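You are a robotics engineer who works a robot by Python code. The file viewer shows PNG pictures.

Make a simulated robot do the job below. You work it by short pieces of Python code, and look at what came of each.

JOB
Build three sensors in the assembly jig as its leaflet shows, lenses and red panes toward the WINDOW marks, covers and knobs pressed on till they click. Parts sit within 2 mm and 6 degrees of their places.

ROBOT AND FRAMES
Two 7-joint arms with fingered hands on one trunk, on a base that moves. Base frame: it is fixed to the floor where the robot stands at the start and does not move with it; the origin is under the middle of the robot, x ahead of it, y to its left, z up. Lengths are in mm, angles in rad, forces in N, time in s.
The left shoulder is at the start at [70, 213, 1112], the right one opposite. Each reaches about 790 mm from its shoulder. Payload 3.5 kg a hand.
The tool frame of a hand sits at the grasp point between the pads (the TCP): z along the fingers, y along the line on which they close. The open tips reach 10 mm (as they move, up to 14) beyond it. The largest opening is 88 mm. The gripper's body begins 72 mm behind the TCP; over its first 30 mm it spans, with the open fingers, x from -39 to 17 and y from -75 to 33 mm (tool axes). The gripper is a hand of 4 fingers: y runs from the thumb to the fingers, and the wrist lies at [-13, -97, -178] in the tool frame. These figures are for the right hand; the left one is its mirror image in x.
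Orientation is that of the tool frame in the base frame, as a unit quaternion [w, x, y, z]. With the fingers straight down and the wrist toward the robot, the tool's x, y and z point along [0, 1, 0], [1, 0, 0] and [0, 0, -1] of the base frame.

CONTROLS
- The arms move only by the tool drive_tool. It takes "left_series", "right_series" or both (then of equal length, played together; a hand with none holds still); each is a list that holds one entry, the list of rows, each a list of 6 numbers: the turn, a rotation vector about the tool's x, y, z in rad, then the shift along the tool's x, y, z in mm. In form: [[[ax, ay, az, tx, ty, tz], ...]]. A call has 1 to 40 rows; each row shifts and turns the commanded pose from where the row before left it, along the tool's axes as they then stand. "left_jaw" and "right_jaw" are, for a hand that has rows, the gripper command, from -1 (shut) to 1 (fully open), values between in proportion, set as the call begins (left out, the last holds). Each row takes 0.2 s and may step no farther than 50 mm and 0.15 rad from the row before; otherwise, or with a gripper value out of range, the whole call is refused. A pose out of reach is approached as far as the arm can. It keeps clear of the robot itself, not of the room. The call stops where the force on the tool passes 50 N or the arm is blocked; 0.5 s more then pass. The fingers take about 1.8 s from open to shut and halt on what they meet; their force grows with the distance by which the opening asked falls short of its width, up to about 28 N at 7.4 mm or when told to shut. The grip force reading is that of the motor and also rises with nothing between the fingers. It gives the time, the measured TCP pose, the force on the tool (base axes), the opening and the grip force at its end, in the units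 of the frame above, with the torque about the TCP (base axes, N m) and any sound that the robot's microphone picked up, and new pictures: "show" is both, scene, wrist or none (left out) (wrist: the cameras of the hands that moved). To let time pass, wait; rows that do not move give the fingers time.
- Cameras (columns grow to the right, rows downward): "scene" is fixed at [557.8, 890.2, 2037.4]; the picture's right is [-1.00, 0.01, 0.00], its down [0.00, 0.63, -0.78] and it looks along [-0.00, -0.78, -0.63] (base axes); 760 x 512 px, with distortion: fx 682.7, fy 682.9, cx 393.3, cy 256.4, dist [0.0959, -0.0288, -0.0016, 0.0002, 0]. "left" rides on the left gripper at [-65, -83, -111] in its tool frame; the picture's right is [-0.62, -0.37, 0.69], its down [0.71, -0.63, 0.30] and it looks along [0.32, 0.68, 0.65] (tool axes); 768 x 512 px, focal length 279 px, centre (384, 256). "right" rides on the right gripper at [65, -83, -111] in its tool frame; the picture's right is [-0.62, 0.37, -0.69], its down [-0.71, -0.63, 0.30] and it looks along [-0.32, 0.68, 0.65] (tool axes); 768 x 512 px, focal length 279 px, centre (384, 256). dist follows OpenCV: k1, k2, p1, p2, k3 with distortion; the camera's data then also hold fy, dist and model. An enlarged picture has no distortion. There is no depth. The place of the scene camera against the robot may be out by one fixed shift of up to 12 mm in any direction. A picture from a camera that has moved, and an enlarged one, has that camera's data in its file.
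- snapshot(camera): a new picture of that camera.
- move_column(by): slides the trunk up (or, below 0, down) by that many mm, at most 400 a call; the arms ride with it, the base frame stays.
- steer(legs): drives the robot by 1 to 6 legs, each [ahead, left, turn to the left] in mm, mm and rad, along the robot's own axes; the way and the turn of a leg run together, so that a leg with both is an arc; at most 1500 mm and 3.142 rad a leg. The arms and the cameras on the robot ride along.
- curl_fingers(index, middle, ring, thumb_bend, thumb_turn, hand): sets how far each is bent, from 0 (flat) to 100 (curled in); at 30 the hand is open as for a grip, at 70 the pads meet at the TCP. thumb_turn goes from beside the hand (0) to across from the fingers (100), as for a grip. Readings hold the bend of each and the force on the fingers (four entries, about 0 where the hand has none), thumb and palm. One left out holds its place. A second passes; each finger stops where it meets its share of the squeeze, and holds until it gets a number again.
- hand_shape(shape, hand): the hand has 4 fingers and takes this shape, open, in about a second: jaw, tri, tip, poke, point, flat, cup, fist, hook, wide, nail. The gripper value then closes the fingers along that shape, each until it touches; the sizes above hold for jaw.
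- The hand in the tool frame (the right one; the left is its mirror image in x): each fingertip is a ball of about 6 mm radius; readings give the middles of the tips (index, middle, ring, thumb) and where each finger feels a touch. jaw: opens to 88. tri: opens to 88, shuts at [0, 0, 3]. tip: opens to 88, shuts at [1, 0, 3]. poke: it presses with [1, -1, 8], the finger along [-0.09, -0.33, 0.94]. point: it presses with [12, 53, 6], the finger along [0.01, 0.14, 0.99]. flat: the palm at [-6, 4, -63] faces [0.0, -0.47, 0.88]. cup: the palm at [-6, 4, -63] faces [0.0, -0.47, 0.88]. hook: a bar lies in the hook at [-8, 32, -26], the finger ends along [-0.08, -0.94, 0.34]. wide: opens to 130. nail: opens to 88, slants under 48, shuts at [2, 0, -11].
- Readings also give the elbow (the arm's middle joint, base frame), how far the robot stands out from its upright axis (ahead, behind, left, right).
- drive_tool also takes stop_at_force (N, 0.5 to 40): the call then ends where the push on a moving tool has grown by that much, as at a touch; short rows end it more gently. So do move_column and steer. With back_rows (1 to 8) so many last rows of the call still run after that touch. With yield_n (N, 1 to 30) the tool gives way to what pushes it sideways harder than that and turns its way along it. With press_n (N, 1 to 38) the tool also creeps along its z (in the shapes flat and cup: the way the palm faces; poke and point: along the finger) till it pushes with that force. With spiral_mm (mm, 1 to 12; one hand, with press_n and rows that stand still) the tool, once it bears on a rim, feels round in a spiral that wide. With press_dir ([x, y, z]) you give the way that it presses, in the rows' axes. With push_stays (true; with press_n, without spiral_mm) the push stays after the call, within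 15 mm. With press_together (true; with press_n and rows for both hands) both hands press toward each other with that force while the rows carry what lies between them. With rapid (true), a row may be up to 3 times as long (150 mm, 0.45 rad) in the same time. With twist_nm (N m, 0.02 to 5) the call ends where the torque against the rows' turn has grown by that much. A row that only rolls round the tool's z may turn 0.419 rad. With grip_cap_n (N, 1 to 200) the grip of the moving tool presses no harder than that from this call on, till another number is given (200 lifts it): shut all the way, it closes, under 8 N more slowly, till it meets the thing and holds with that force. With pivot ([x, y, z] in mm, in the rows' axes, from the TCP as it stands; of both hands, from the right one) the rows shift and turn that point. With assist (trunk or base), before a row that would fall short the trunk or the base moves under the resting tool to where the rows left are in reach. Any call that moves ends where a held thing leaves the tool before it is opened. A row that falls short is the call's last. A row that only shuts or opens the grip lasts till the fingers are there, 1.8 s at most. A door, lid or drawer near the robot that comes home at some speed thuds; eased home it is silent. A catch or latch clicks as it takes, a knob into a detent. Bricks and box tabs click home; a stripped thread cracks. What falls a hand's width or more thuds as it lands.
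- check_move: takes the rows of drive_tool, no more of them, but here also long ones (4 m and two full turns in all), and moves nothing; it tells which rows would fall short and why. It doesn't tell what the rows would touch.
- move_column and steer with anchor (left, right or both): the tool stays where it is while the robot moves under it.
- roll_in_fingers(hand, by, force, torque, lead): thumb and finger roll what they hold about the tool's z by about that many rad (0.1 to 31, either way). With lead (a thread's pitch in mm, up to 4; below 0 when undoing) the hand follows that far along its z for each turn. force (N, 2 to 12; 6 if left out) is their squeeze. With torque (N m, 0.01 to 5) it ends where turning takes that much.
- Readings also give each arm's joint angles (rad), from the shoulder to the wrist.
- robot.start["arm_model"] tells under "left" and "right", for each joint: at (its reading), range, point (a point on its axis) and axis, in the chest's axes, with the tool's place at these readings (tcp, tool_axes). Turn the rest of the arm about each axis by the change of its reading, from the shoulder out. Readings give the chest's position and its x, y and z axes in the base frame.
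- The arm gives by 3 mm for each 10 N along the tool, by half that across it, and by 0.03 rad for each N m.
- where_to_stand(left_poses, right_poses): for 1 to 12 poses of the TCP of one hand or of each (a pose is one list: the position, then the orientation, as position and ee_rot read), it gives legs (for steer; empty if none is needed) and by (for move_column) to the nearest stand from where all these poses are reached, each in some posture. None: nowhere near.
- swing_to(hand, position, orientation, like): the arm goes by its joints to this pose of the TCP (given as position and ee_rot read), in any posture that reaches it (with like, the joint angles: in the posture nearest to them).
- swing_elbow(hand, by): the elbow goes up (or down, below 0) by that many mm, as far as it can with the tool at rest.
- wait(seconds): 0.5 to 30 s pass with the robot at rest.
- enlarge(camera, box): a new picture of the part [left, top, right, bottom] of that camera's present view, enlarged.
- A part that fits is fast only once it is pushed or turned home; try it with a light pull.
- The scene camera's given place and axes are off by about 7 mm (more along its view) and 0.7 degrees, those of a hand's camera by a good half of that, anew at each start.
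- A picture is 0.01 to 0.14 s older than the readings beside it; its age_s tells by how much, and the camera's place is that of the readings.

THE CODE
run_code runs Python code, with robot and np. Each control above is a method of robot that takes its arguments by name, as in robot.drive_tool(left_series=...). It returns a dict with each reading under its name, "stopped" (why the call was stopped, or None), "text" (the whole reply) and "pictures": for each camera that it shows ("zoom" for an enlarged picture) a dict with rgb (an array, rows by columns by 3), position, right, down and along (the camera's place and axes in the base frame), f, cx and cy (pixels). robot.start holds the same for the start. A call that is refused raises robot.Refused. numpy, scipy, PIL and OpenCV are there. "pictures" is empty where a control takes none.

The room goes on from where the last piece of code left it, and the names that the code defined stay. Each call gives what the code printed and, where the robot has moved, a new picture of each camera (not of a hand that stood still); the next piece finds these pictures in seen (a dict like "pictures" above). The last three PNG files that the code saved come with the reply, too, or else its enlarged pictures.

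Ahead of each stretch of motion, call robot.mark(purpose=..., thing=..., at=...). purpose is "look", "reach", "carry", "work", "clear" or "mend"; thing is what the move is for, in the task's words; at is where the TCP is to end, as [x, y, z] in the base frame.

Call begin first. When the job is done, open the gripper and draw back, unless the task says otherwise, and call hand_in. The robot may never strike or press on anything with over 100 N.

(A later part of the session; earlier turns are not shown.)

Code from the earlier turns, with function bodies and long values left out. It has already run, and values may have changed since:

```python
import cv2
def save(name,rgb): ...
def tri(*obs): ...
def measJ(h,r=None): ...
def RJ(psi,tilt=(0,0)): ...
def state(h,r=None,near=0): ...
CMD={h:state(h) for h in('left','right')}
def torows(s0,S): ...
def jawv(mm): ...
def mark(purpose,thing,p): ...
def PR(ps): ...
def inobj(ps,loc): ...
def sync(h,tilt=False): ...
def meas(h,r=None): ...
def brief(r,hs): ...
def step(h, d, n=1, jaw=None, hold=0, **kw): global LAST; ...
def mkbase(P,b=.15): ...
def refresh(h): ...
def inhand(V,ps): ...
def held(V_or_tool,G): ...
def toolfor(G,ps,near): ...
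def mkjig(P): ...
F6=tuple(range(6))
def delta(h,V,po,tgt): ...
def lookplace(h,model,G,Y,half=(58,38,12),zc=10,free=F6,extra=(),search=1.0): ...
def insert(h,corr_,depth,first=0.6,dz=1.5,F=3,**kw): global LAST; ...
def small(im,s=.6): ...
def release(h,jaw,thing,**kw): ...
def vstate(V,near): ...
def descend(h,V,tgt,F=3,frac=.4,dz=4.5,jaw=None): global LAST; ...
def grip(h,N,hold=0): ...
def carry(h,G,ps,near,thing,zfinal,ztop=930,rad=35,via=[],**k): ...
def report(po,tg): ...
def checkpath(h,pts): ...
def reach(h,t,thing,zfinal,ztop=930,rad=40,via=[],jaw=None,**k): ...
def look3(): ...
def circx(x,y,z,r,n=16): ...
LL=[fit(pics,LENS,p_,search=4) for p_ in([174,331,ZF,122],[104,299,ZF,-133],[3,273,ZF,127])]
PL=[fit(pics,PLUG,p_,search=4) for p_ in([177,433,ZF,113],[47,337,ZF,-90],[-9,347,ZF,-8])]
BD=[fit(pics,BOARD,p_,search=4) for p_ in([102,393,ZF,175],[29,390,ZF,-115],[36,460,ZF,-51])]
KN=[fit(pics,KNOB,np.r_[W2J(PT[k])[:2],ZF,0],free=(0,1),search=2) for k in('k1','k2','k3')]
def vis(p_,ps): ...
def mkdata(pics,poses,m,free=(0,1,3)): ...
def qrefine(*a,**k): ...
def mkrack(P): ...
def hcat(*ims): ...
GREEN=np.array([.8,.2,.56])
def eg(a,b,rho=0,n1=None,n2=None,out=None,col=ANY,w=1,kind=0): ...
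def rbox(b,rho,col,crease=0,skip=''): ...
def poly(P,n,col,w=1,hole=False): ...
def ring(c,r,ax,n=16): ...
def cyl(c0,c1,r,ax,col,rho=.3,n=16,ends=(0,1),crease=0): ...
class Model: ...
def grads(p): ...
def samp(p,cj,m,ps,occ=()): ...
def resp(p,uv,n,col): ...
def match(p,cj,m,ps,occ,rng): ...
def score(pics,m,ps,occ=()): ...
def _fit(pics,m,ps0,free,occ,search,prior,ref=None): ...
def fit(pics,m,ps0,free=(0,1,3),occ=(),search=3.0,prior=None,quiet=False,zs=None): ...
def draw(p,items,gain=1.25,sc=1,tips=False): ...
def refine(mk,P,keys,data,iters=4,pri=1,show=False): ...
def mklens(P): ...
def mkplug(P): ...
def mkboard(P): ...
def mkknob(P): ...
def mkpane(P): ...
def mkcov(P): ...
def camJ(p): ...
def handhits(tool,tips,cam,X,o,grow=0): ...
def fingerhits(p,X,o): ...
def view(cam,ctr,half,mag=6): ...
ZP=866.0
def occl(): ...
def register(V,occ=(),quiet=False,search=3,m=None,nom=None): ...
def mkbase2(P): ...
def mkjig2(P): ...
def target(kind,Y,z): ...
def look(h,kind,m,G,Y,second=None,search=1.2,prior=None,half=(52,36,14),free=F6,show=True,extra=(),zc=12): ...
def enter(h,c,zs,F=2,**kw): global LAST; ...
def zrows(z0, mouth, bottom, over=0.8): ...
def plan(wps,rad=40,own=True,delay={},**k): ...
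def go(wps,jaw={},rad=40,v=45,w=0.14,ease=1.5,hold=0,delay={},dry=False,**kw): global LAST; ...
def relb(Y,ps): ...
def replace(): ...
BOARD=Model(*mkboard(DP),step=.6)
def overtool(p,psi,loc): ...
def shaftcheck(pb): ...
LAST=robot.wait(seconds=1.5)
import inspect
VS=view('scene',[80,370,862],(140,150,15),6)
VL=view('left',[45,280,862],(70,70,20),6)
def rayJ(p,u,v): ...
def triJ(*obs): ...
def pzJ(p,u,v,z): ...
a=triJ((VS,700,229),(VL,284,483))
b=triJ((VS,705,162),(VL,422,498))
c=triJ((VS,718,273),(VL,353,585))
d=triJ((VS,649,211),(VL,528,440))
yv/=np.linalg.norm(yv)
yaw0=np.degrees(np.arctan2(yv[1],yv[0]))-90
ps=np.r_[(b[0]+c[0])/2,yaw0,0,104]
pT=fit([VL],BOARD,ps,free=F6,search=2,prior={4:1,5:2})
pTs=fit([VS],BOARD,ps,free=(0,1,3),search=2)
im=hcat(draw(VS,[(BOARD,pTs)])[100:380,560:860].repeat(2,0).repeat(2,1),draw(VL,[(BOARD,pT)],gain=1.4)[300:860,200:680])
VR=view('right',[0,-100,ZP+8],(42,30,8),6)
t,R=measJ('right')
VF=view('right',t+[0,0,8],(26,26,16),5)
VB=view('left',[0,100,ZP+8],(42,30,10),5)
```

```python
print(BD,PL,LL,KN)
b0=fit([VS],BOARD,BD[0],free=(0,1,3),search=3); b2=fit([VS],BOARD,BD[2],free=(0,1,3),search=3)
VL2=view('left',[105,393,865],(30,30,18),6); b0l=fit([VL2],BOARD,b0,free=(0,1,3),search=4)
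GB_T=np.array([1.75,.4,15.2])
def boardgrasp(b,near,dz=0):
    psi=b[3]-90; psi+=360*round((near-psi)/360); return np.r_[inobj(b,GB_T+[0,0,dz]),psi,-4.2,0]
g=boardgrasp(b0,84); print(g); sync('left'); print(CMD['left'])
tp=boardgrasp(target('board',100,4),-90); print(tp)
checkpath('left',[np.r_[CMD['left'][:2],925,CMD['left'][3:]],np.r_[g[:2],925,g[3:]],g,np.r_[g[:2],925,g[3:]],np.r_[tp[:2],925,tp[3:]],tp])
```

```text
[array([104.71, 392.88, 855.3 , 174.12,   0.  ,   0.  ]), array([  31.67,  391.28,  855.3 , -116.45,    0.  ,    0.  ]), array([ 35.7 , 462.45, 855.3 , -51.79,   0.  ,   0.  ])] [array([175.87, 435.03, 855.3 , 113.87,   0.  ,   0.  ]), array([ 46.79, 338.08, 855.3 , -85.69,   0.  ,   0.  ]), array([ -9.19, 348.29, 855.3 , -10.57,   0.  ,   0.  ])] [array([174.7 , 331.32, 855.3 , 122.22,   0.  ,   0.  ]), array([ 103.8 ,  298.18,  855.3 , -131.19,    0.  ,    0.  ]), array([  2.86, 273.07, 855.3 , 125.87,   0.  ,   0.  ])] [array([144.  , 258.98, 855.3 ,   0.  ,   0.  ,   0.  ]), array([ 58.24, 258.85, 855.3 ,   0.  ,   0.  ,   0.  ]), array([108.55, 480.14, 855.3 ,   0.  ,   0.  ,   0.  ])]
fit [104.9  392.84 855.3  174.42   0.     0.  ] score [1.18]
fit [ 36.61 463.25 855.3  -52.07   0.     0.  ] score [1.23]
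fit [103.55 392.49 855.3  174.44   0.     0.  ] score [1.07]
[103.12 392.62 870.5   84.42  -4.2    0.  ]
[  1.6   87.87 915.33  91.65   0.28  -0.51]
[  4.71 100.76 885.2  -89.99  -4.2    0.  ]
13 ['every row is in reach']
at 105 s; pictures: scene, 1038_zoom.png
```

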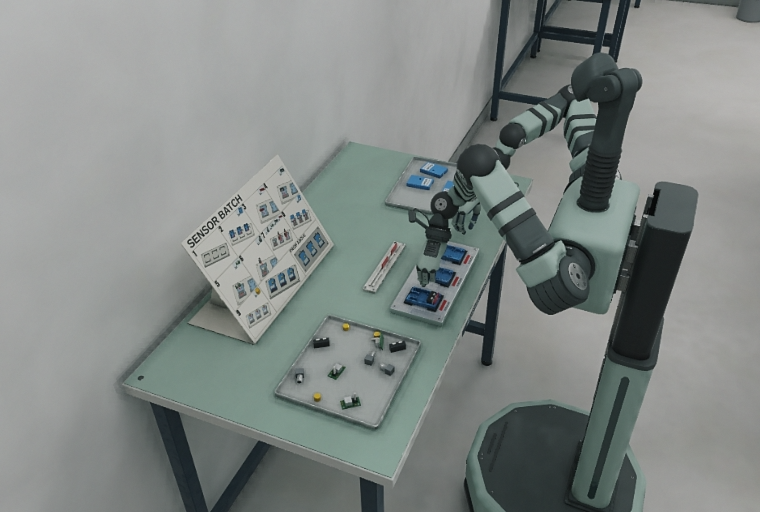

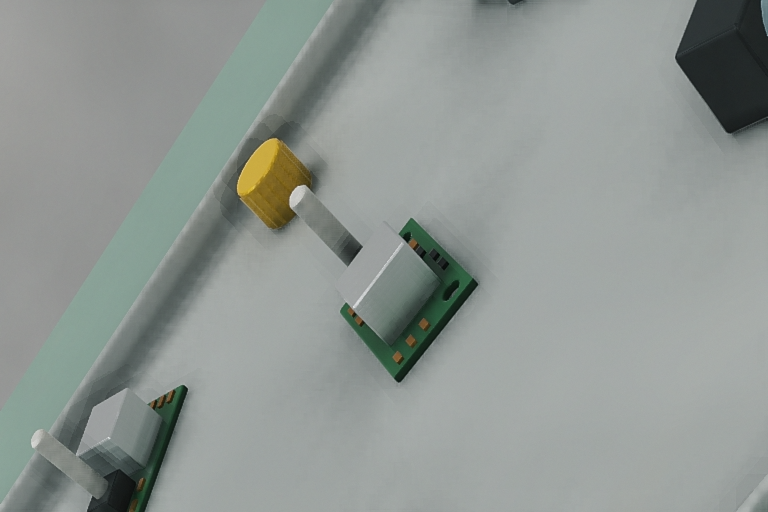

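```python
b0=(b0+b0l)/2; g=boardgrasp(b0,84,11)
mark('reach','circuit board',g+[0,0,-11,0,0,0])
LAST=robot.hand_shape(shape='tri',hand='left')
reach('left',g,'circuit board',g[2]-11,ztop=925,jaw=33)
V=view('left',b0[:3]+[0,0,14],(30,34,20),6); pb=fit([V],BOARD,b0,free=(0,1,3),search=3); pb6=fit([V],BOARD,pb,free=F6,search=0)
save('a.png',draw(V,[(BOARD,pb6)],tips=True,gain=1.3)); print(V['tips'])
def tipsin(V,ps):
    t,R=V['tool']; return np.array([PR(ps).T@(t+R@k-ps[:3]) for k in V['tips']])
print(tipsin(V,pb)); print(tipsin(V,pb6))
```

```text
left t=109.4 at [102.06 391.89 882.65  84.64  -4.17  -0.09] err [-0.39 -0.54  1.15  0.21  0.03 -0.09] F [ 1.08 -0.53  0.  ] gap 33.2 grip 0.0 ff [0.0, 0.1, 0.1, 0.0, 0.0, 0.2]
fit [103.35 390.31 855.3  174.67   0.     0.  ] score [0.74]
fit [103.98 388.88 856.91 174.45   0.08  -0.32] score [0.73]
[[ -7.1  22.9   4.4]
 [  6.8  21.6   3.3]
 [ 21.1  -5.4 -46.9]
 [ -0.1 -24.2   2.5]]
[[ -5.68 -24.61  24.63]
 [  8.22 -23.25  25.61]
 [ 22.61   7.32  73.7 ]
 [  1.34  22.5   23.1 ]]
[[ -4.69 -25.97  23.09]
 [  9.21 -24.54  23.99]
 [ 23.75   6.14  71.95]
 [  2.14  21.17  21.45]]
at 109 s; pictures: scene, left, a.png
```

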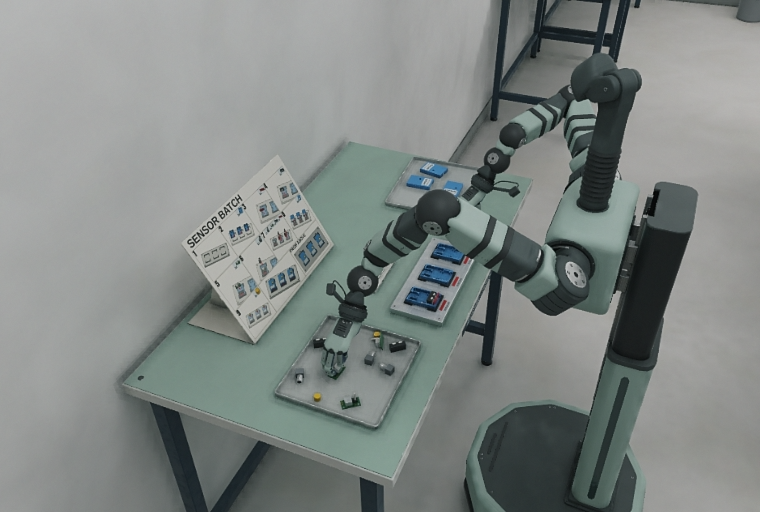

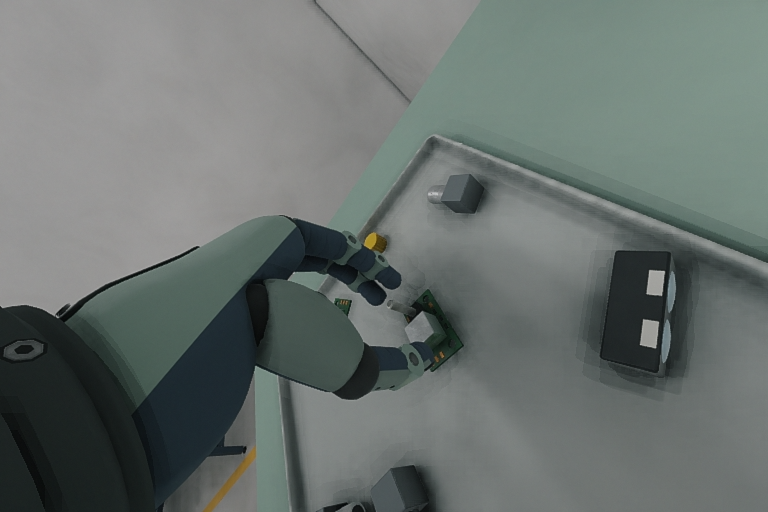

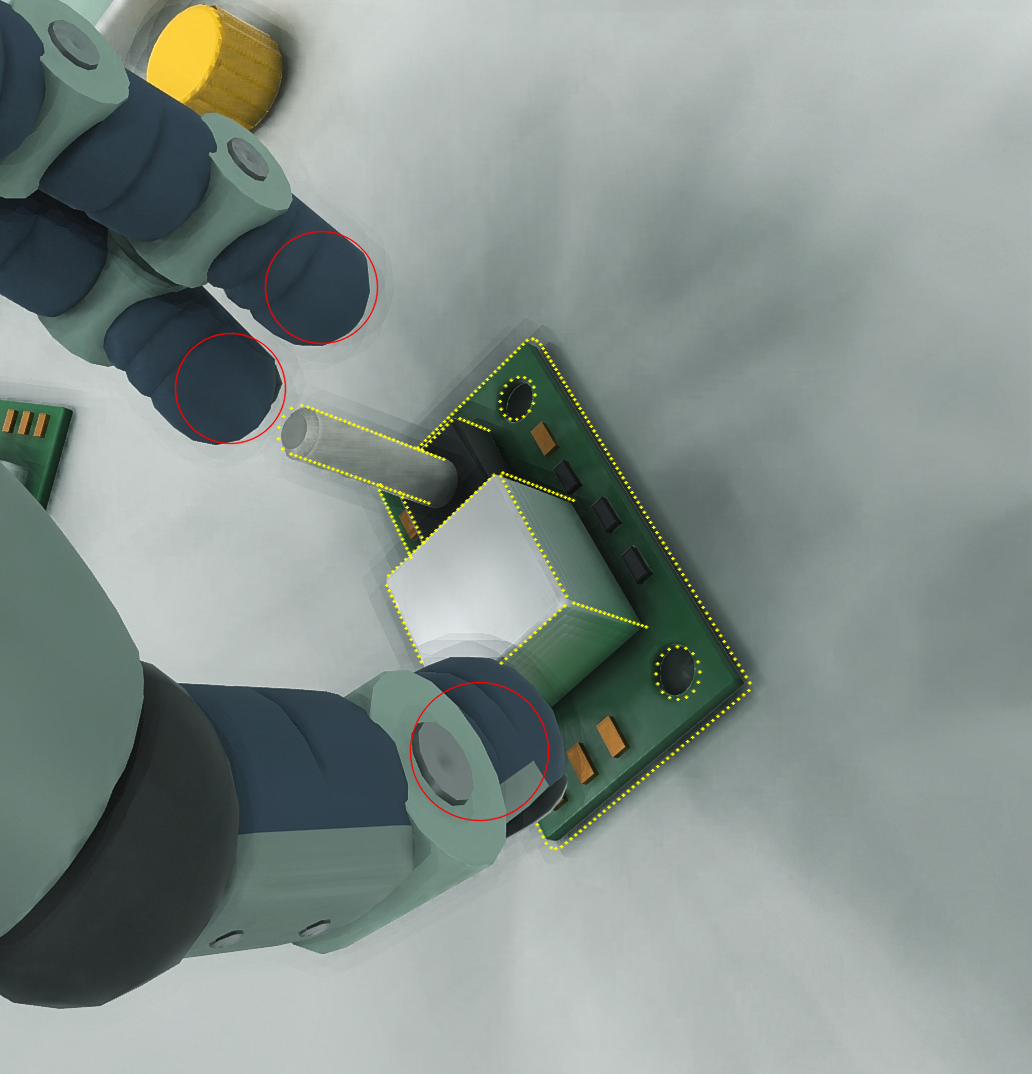

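```python
pm=(pb+pb6)/2; pm[4:]=0
g=boardgrasp(pm,84); g[:3]-=RJ(g[3])@np.array([-.3,.5,0])
descend('left',V,g,F=2.5)
V=view('left',b0[:3]+[0,0,12],(28,30,18),6); pb=fit([V],BOARD,pm,free=(0,1,3),search=2); pb6=fit([V],BOARD,pb,free=F6,search=0)
print(V['tips']); print(tipsin(V,pb)); print(tipsin(V,pb6))
VS=view('scene',b0[:3]+[0,0,14],(30,30,25),6)
save('a.png',hcat(draw(V,[(BOARD,pb6)],tips=True,gain=1.3),cv2.resize(VS['rgb'],None,fx=3,fy=3,interpolation=cv2.INTER_CUBIC)))
```

```text
left t=110.4 at [102.81 389.04 872.17  84.62  -4.71   0.14] err [ 0.88 -0.4   2.01  0.27 -0.47  0.05] F [-0.07 -0.35  0.3 ] gap 33.2 grip 0.1 ff [0.0, 0.1, 0.0, 0.0, 0.0, 0.0]
want [101.54 388.89 871.3   84.56  -4.2    0.  ]
fit [104.68 390.77 856.1  174.58   0.     0.  ] score [0.76]
fit [105.18 389.67 857.25 174.27  -0.28  -0.25] score [0.77]
[[ -7.1  22.9   4.4]
 [  6.8  21.6   3.3]
 [ 21.1  -5.4 -46.9]
 [ -0.1 -24.2   2.5]]
[[ -5.39 -21.29  13.54]
 [  8.51 -19.89  14.57]
 [ 22.67  11.15  62.42]
 [  1.58  25.82  11.59]]
[[ -4.6  -22.42  12.31]
 [  9.29 -20.95  13.28]
 [ 23.49   9.93  61.22]
 [  2.1   24.73  10.55]]
at 110 s; pictures: scene, left, a.png
```

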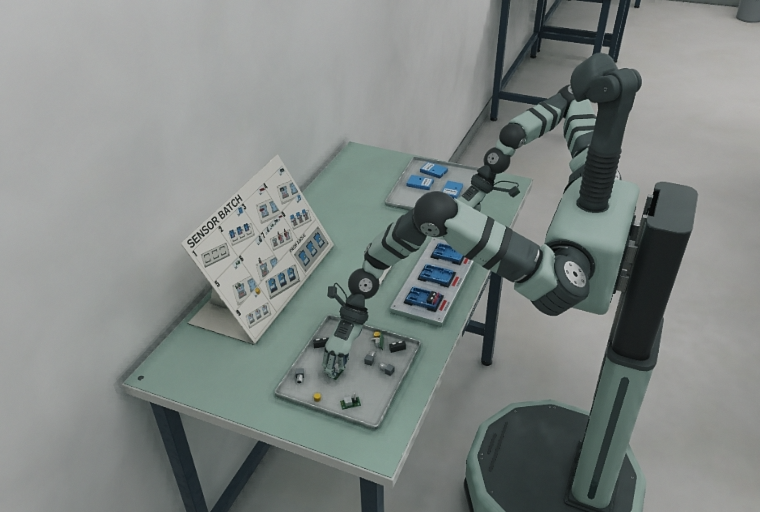

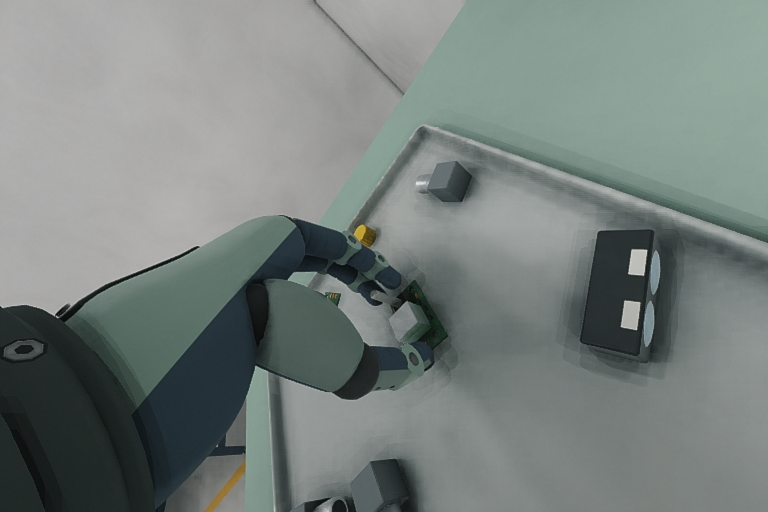

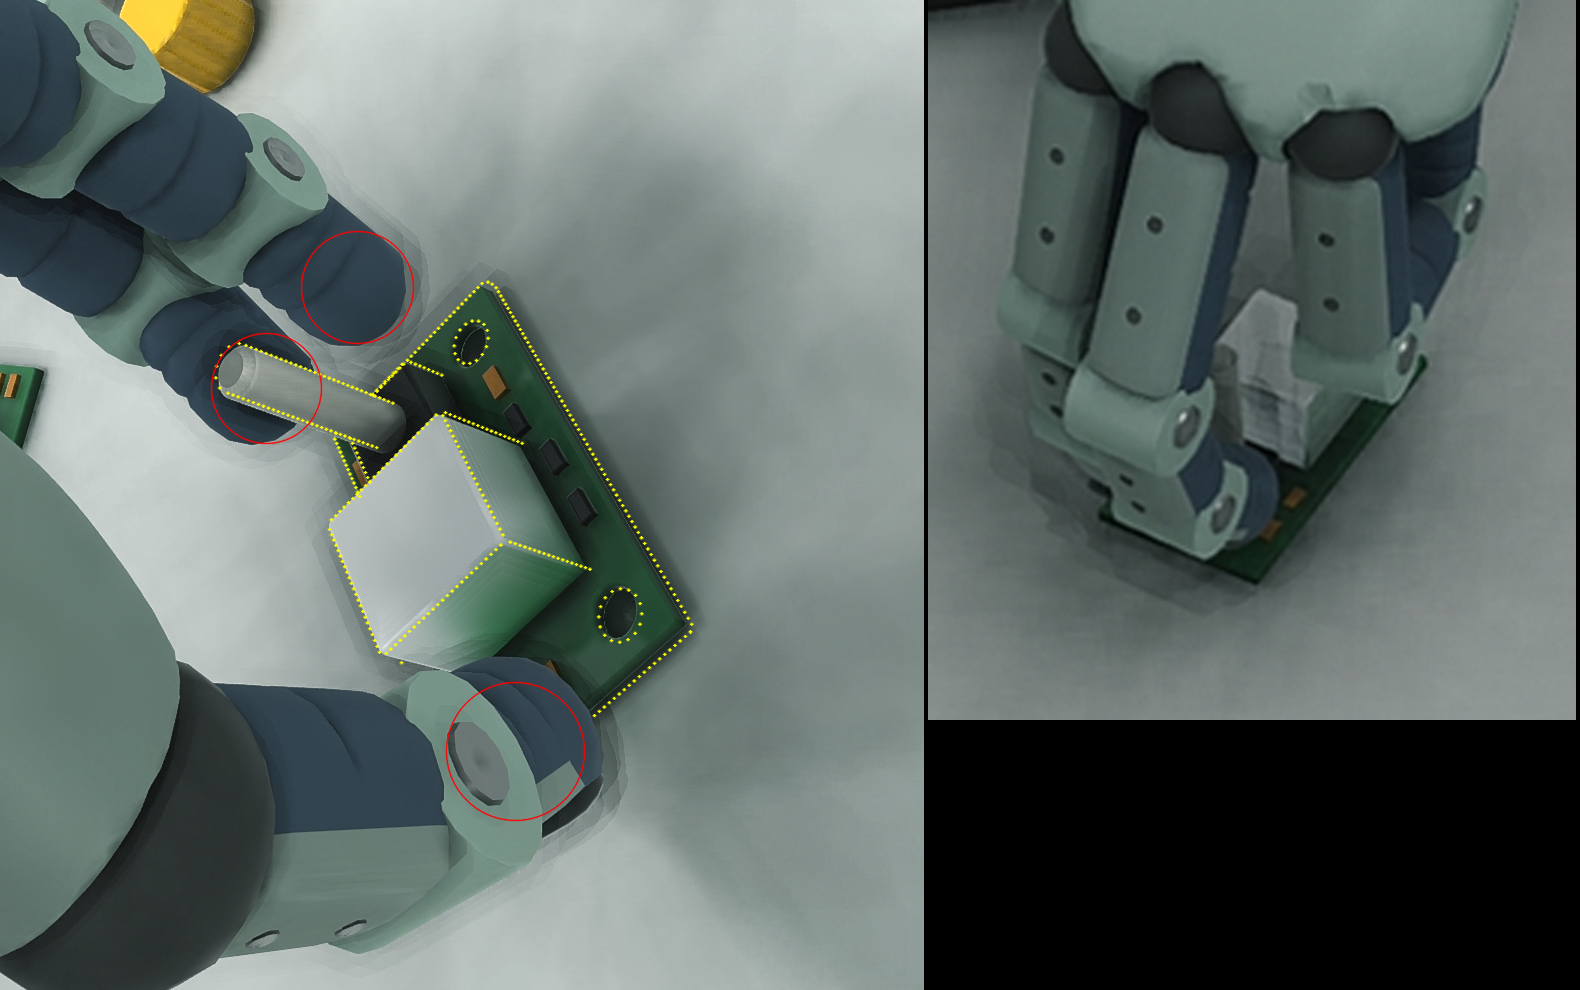

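```python
r=step('left',[0,0,0],jaw=17,hold=2,grip_cap_n=5); print(r['left_fingertips'],r.get('left_touch'),r['left_bend'])
V=view('left',b0[:3]+[0,0,12],(28,30,18),6); pb6=fit([V],BOARD,pb6,free=F6,search=2,zs=(0,))
print(tipsin(V,pb6)); print(inhand(V,pb6)[0])
save('a.png',draw(V,[(BOARD,pb6)],tips=True,gain=1.4))
```

```text
left t=112.1 at [102.74 389.13 872.29  84.63  -4.71   0.15] err [ 0.81 -0.31  2.13  0.28 -0.47  0.07] F [-0.51  0.44  0.3 ] gap 15.3 grip 1.3 ff [1.6, 0.6, 0.0, 0.0, 1.2, 0.1]
[[-7.0, 11.6, 3.6], [7.0, 12.3, 1.9], [20.9, -5.4, -52.2], [0.0, -14.1, 1.7]] [[-6.1, 8.6, 2.3], [2.9, 13.5, 2.4], None, [-0.3, -8.2, 2.9]] [65.0, 65.0, 100.0, 62.0, 100.0]
fit [106.17 389.79 858.98 171.31   0.25   1.39] score [0.75]
[[ -3.27 -11.03  10.63]
 [ 10.69 -10.76  12.75]
 [ 21.86  12.31  65.44]
 [  2.23  15.11  10.45]]
[-3.38 -0.12 13.34]
at 112 s; pictures: scene, left, a.png
```

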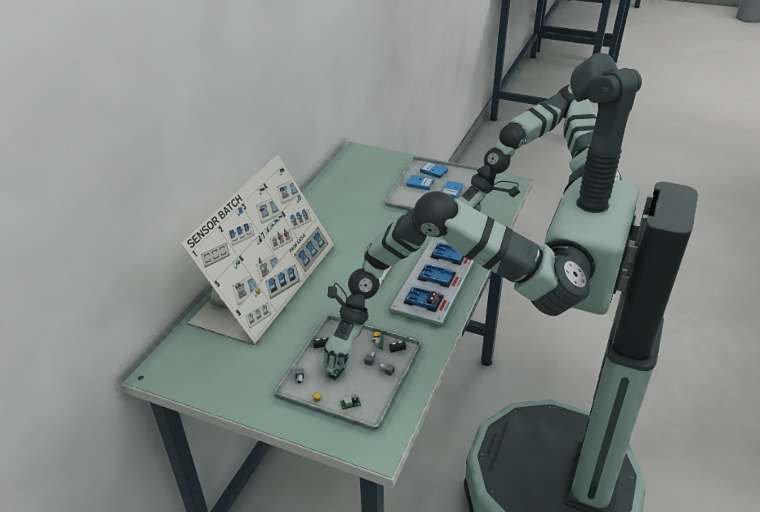

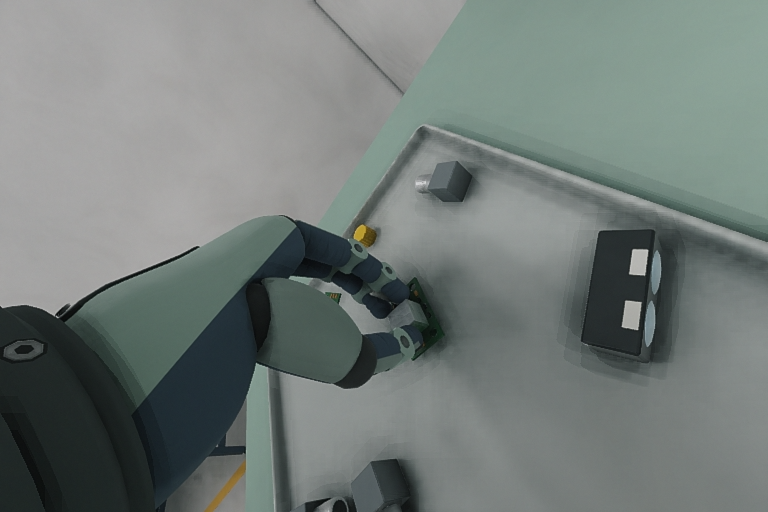

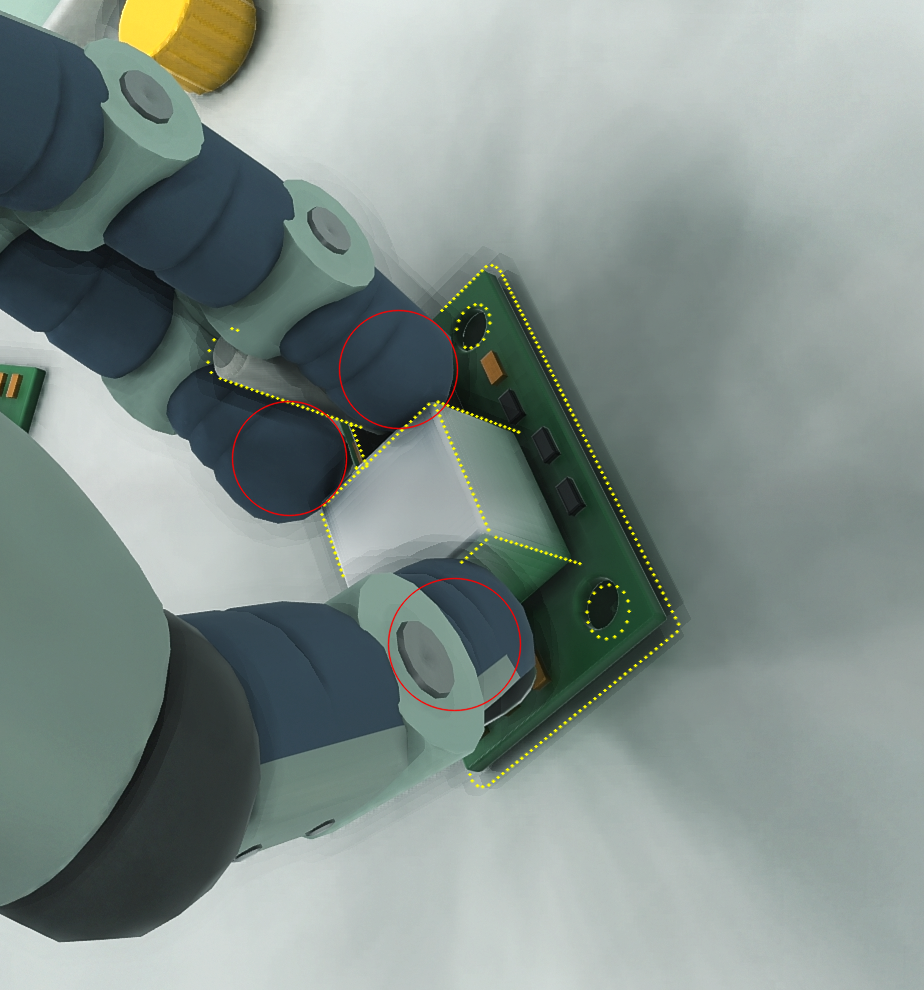

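```python
C=[]
for z in (855.5,856.3,857.1,858):
    for yw in (172,174):
        p=fit([V],BOARD,[104.8,389.8,z,yw,0,0],free=F6,search=2,zs=(0,),quiet=True); C.append((score([V],BOARD,p,()),p)); print(round(C[-1][0],3),p)
pb6=max(C,key=lambda c:c[0])[1]; print(tipsin(V,pb6))
t,R=V['tool']; print([PR(pb6).T@(t+R@np.array(k)-pb6[:3]) for k in LAST['left_touch'] if k])
save('a.png',draw(V,[(BOARD,pb6)],tips=True,gain=1.4))
```

```text
0.752 [106.16 389.8  858.97 171.3    0.24   1.39]
0.752 [106.16 389.8  858.97 171.3    0.24   1.39]
0.752 [106.17 389.79 858.98 171.3    0.25   1.4 ]
0.752 [106.17 389.79 858.98 171.3    0.25   1.4 ]
0.752 [106.16 389.79 858.97 171.31   0.25   1.39]
0.752 [106.16 389.79 858.97 171.31   0.25   1.39]
0.752 [106.16 389.8  858.96 171.31   0.24   1.38]
0.752 [106.16 389.8  858.96 171.31   0.24   1.38]
[[ -3.27 -11.03  10.63]
 [ 10.69 -10.76  12.76]
 [ 21.85  12.31  65.45]
 [  2.23  15.11  10.45]]
[array([-2.58, -7.88, 11.68]), array([  6.68, -12.24,  12.25]), array([2.3 , 9.12, 9.76])]
at 112 s; pictures: a.png
```

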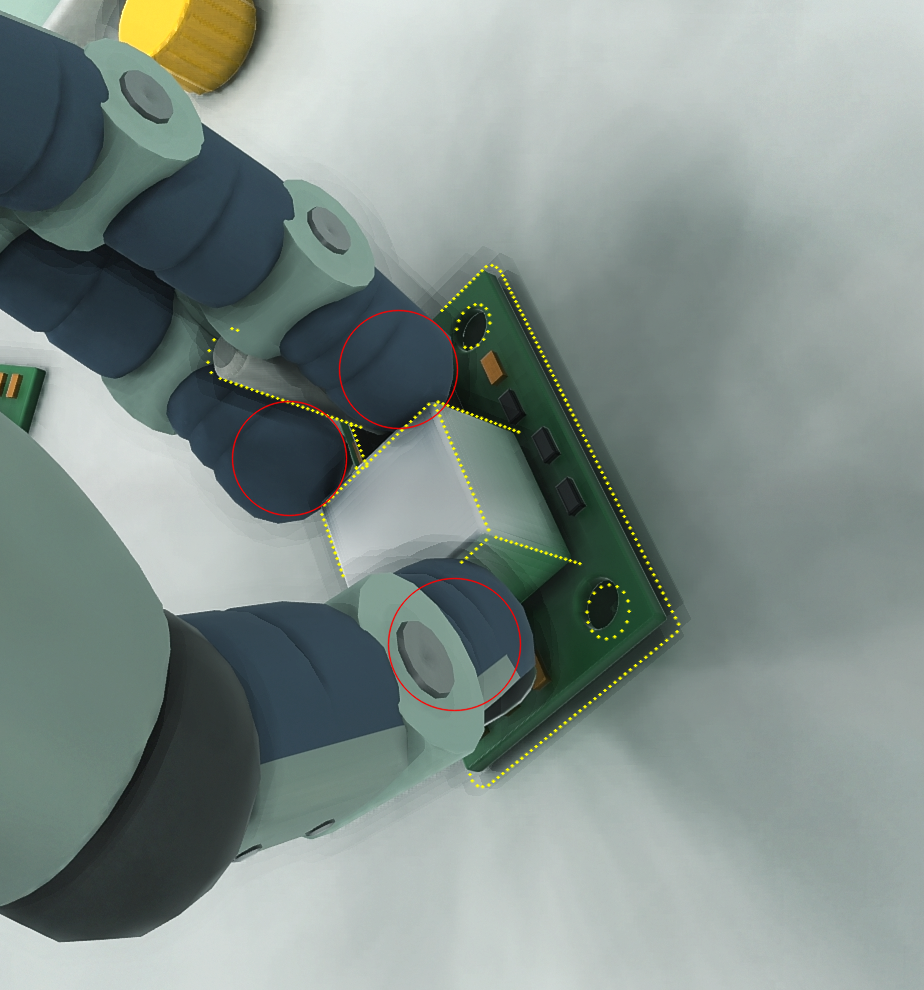

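```python
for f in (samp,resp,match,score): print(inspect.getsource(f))
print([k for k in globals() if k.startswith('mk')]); print(BOARD.__dict__.keys(), np.unique(BOARD.col,return_counts=True), np.unique(BOARD.w))
save('a.png',cv2.resize(np.clip(V['rgb'][230:820,180:720]*2.0,0,255).astype(np.uint8),None,fx=2,fy=2,interpolation=cv2.INTER_CUBIC))
```

```text
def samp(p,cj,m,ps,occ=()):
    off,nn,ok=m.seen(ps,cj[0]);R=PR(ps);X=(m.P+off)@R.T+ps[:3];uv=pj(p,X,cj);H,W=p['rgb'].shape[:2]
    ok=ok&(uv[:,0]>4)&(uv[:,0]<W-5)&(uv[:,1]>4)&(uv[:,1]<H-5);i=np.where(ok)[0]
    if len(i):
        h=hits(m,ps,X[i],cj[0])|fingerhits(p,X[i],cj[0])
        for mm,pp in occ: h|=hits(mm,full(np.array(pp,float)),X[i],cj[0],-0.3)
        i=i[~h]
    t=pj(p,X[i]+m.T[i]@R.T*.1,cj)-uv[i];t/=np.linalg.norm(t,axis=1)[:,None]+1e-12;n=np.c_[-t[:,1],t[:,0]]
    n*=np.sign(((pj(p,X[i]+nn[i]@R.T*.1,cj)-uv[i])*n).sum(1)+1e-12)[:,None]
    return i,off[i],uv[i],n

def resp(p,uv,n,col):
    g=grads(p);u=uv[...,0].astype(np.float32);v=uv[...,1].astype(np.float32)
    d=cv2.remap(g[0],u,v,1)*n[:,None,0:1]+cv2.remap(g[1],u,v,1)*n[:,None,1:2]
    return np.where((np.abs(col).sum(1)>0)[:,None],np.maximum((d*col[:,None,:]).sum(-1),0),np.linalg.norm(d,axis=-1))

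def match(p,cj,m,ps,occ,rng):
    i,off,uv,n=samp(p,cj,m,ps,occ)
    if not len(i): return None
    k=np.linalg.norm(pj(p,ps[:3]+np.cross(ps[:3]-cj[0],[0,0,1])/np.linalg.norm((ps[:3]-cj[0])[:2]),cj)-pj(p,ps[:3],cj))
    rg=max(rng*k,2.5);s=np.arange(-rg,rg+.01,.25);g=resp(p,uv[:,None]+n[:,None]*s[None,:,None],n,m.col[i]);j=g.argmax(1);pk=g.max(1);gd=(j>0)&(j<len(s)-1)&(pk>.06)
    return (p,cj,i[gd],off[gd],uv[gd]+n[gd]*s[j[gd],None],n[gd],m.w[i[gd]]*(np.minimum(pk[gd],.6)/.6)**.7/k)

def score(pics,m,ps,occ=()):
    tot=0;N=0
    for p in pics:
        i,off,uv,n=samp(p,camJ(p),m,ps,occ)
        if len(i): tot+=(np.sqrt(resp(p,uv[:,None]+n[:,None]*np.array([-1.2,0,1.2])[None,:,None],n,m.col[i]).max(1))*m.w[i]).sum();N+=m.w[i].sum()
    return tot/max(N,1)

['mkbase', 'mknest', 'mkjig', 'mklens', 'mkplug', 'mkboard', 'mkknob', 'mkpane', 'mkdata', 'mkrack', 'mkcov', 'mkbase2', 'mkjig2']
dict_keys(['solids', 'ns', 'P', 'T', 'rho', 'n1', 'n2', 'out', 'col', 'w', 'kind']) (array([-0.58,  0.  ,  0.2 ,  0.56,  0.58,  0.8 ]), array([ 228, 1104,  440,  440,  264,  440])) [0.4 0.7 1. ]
at 112 s; pictures: a.png
```

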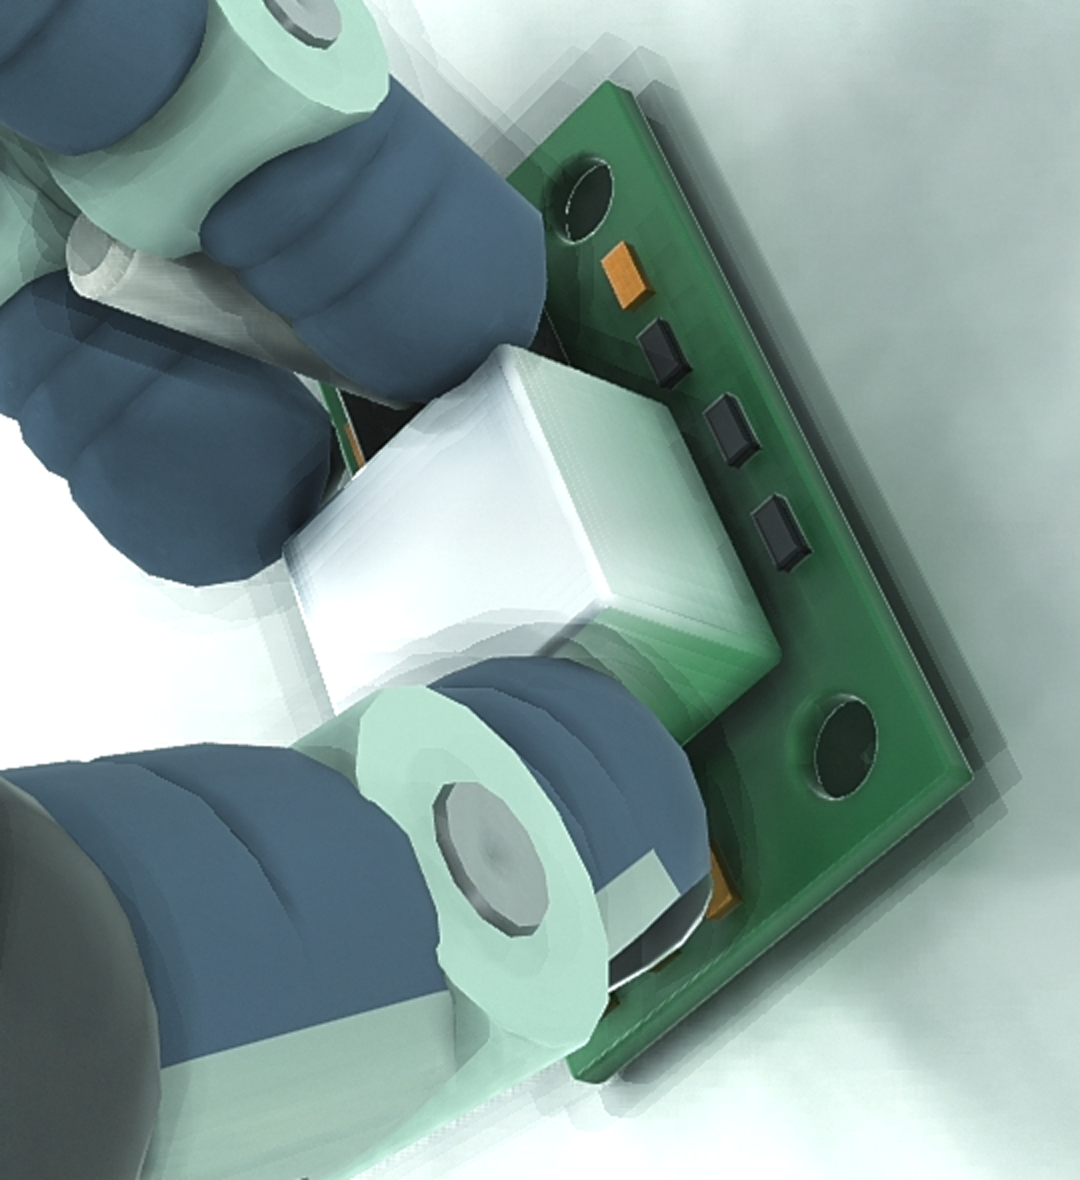

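```python
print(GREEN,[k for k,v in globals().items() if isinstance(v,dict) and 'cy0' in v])
GREEN=(1.3,-2.5,1.15)
BDK=[k for k,v in globals().items() if isinstance(v,dict) and 'cy0' in v][0]; print(globals()[BDK])
BOARD=Model(*mkboard(globals()[BDK]))
pb6=fit([V],BOARD,[104.8,389.8,857,172,0,0],free=F6,search=2); print(tipsin(V,pb6))
t,R=V['tool']; print([PR(pb6).T@(t+R@np.array(k)-pb6[:3]) for k in LAST['left_touch'] if k])
save('a.png',draw(V,[(BOARD,pb6)],tips=True,gain=1.6))
```

```text
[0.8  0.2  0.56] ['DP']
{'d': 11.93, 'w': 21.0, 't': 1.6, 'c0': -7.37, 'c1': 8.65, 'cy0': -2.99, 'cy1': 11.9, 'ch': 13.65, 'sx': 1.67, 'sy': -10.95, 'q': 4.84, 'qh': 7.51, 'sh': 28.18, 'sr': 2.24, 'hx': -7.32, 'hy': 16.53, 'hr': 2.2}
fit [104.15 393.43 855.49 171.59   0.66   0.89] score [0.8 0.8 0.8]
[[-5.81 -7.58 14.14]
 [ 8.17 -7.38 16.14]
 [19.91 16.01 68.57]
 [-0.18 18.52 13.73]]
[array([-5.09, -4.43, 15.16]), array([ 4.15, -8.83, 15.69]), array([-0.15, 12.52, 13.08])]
at 112 s; pictures: a.png
```

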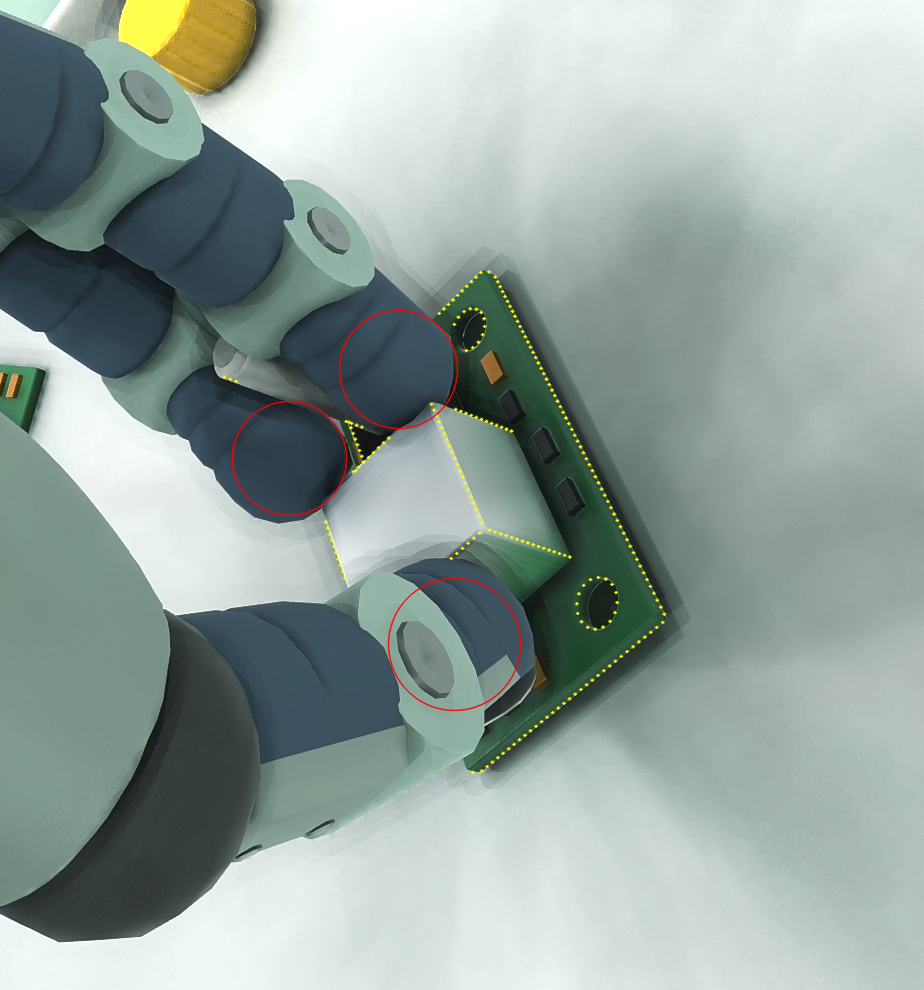

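```python
mark('reach','circuit board',state('left',None,84)+[0,0,-3,0,0,0])
r=robot.drive_tool(left_series=[torows(CMD['left'],[CMD['left']+[0,0,-z,0,0,0] for z in (0,1,2,3)])],left_jaw=jawv(20),stop_at_force=3); LAST=r; CMD['left']=CMD['left']+[0,0,-3,0,0,0]; brief(r,['left']); print(r['left_fingertips'],r.get('left_touch'))
V=view('left',b0[:3]+[0,0,12],(28,30,18),6); pb6=fit([V],BOARD,pb6,free=F6,search=2); print(tipsin(V,pb6))
save('a.png',draw(V,[(BOARD,pb6)],tips=True,gain=1.6))
```

```text
left t=114.0 at [102.44 389.56 870.4   84.58  -4.75   0.18] err [ 0.51  0.12  3.24  0.23 -0.52  0.1 ] F [0.12 1.02 1.3 ] gap 18.5 grip 0.1 ff [2.2, 0.4, 0.0, 0.0, 0.0, 0.0]
STOPPED stopped in row 4 (left hand): the force on the tool changed by as much as was asked; the commanded pose now lies on the row's line, as far along as the tool got
stopped in row 4 (left hand): the force on the tool changed by as much as was asked; the commanded pose now lies on the row's line, as far along as the tool got
[[-6.9, 12.9, 2.4], [8.1, 14.8, 2.5], [20.9, -5.4, -52.2], [0.4, -14.8, 1.6]] [[-4.9, 13.7, 7.0], [1.7, 17.0, 1.0], None, None]
fit [103.07 396.21 853.62 171.71  -0.79  -1.02] score [0.77 0.77 0.77]
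[[-6.29 -6.93 15.45]
 [ 8.79 -8.07 15.27]
 [21.1  16.46 68.29]
 [-0.41 21.09 14.26]]
at 114 s; pictures: scene, a.png
```

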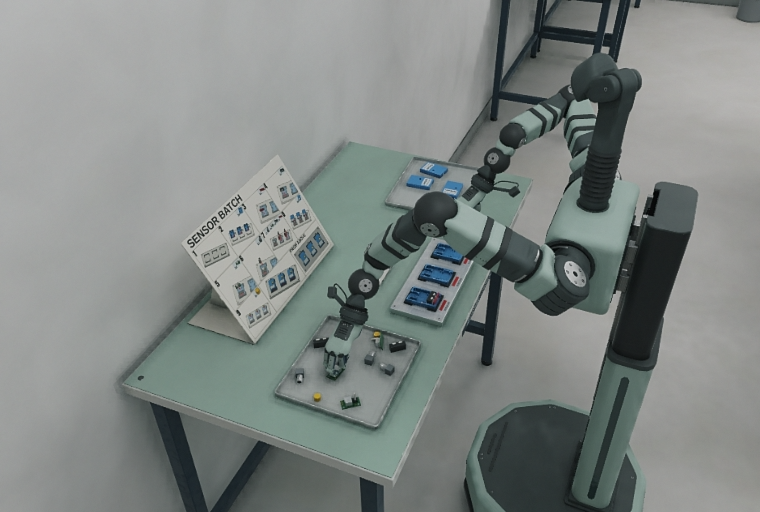

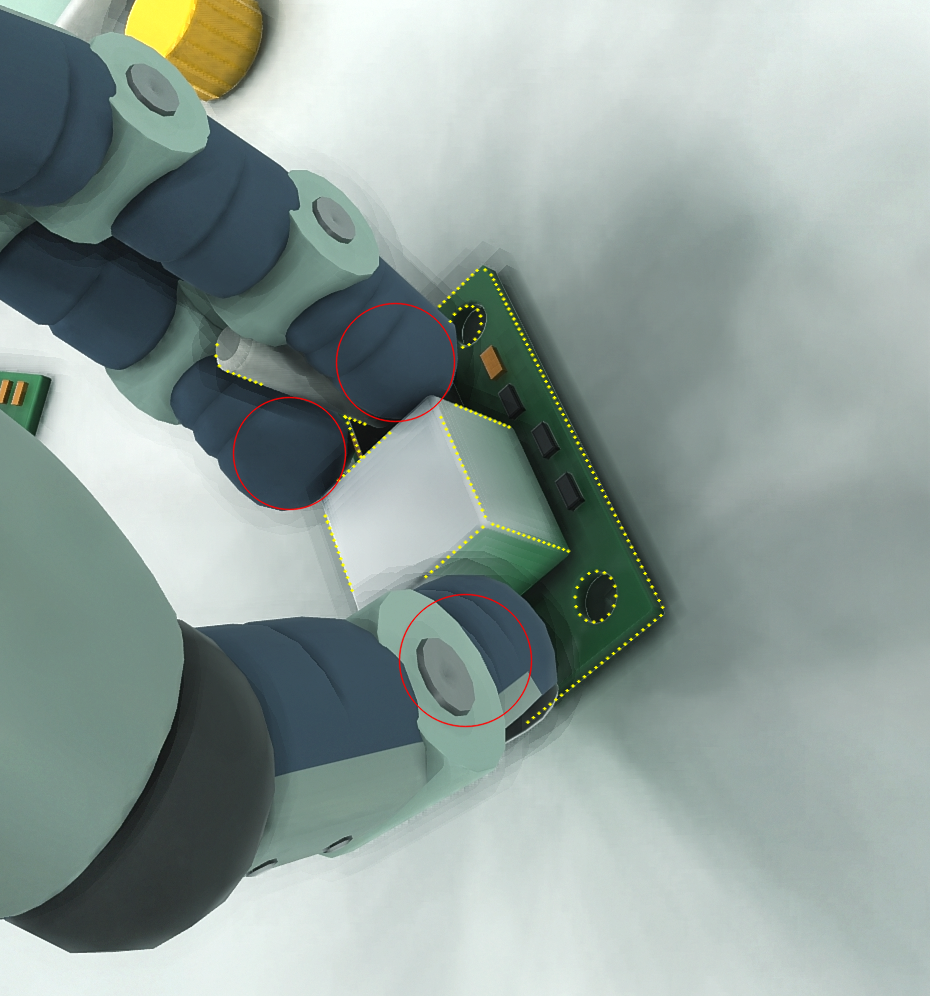

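```python
sync('left')
r=step('left',[0,0,.3],jaw=0,hold=2,grip_cap_n=5); print(r['left_fingertips'],r.get('left_touch'),r['left_bend'])
V=view('left',b0[:3]+[0,0,12],(28,30,18),6); pb6=fit([V],BOARD,np.r_[pb6[:2]+[1,-3],856,pb6[3],0,0],free=F6,search=2); print(tipsin(V,pb6)); print(inhand(V,pb6)[0])
save('a.png',draw(V,[(BOARD,pb6)],tips=True,gain=1.6))
```

```text
left t=115.3 at [102.54 389.42 872.33  84.63  -4.74   0.15] err [ 0.1  -0.14  1.64  0.05 -0.51  0.06] F [0.22 0.52 2.9 ] gap 8.5 grip 5.3 ff [7.4, 2.8, 0.0, 0.0, 5.1, 0.1]
[[-6.6, 10.6, 4.3], [7.2, 11.0, 3.9], [21.3, -6.8, -49.8], [0.2, -13.6, 3.6]] [[-6.6, 8.4, 6.9], [5.2, 8.2, 3.2], None, [0.1, -8.5, 3.1]] [65.0, 65.0, 98.0, 65.0, 100.0]
fit [103.07 394.05 854.94 171.65  -0.62  -1.17] score [0.76 0.76 0.76]
[[-5.88 -6.74 14.02]
 [ 7.93 -6.39 14.21]
 [21.78 15.92 66.26]
 [-0.37 17.77 12.89]]
[-0.14  3.21 17.72]
at 115 s; pictures: scene, left, a.png
```

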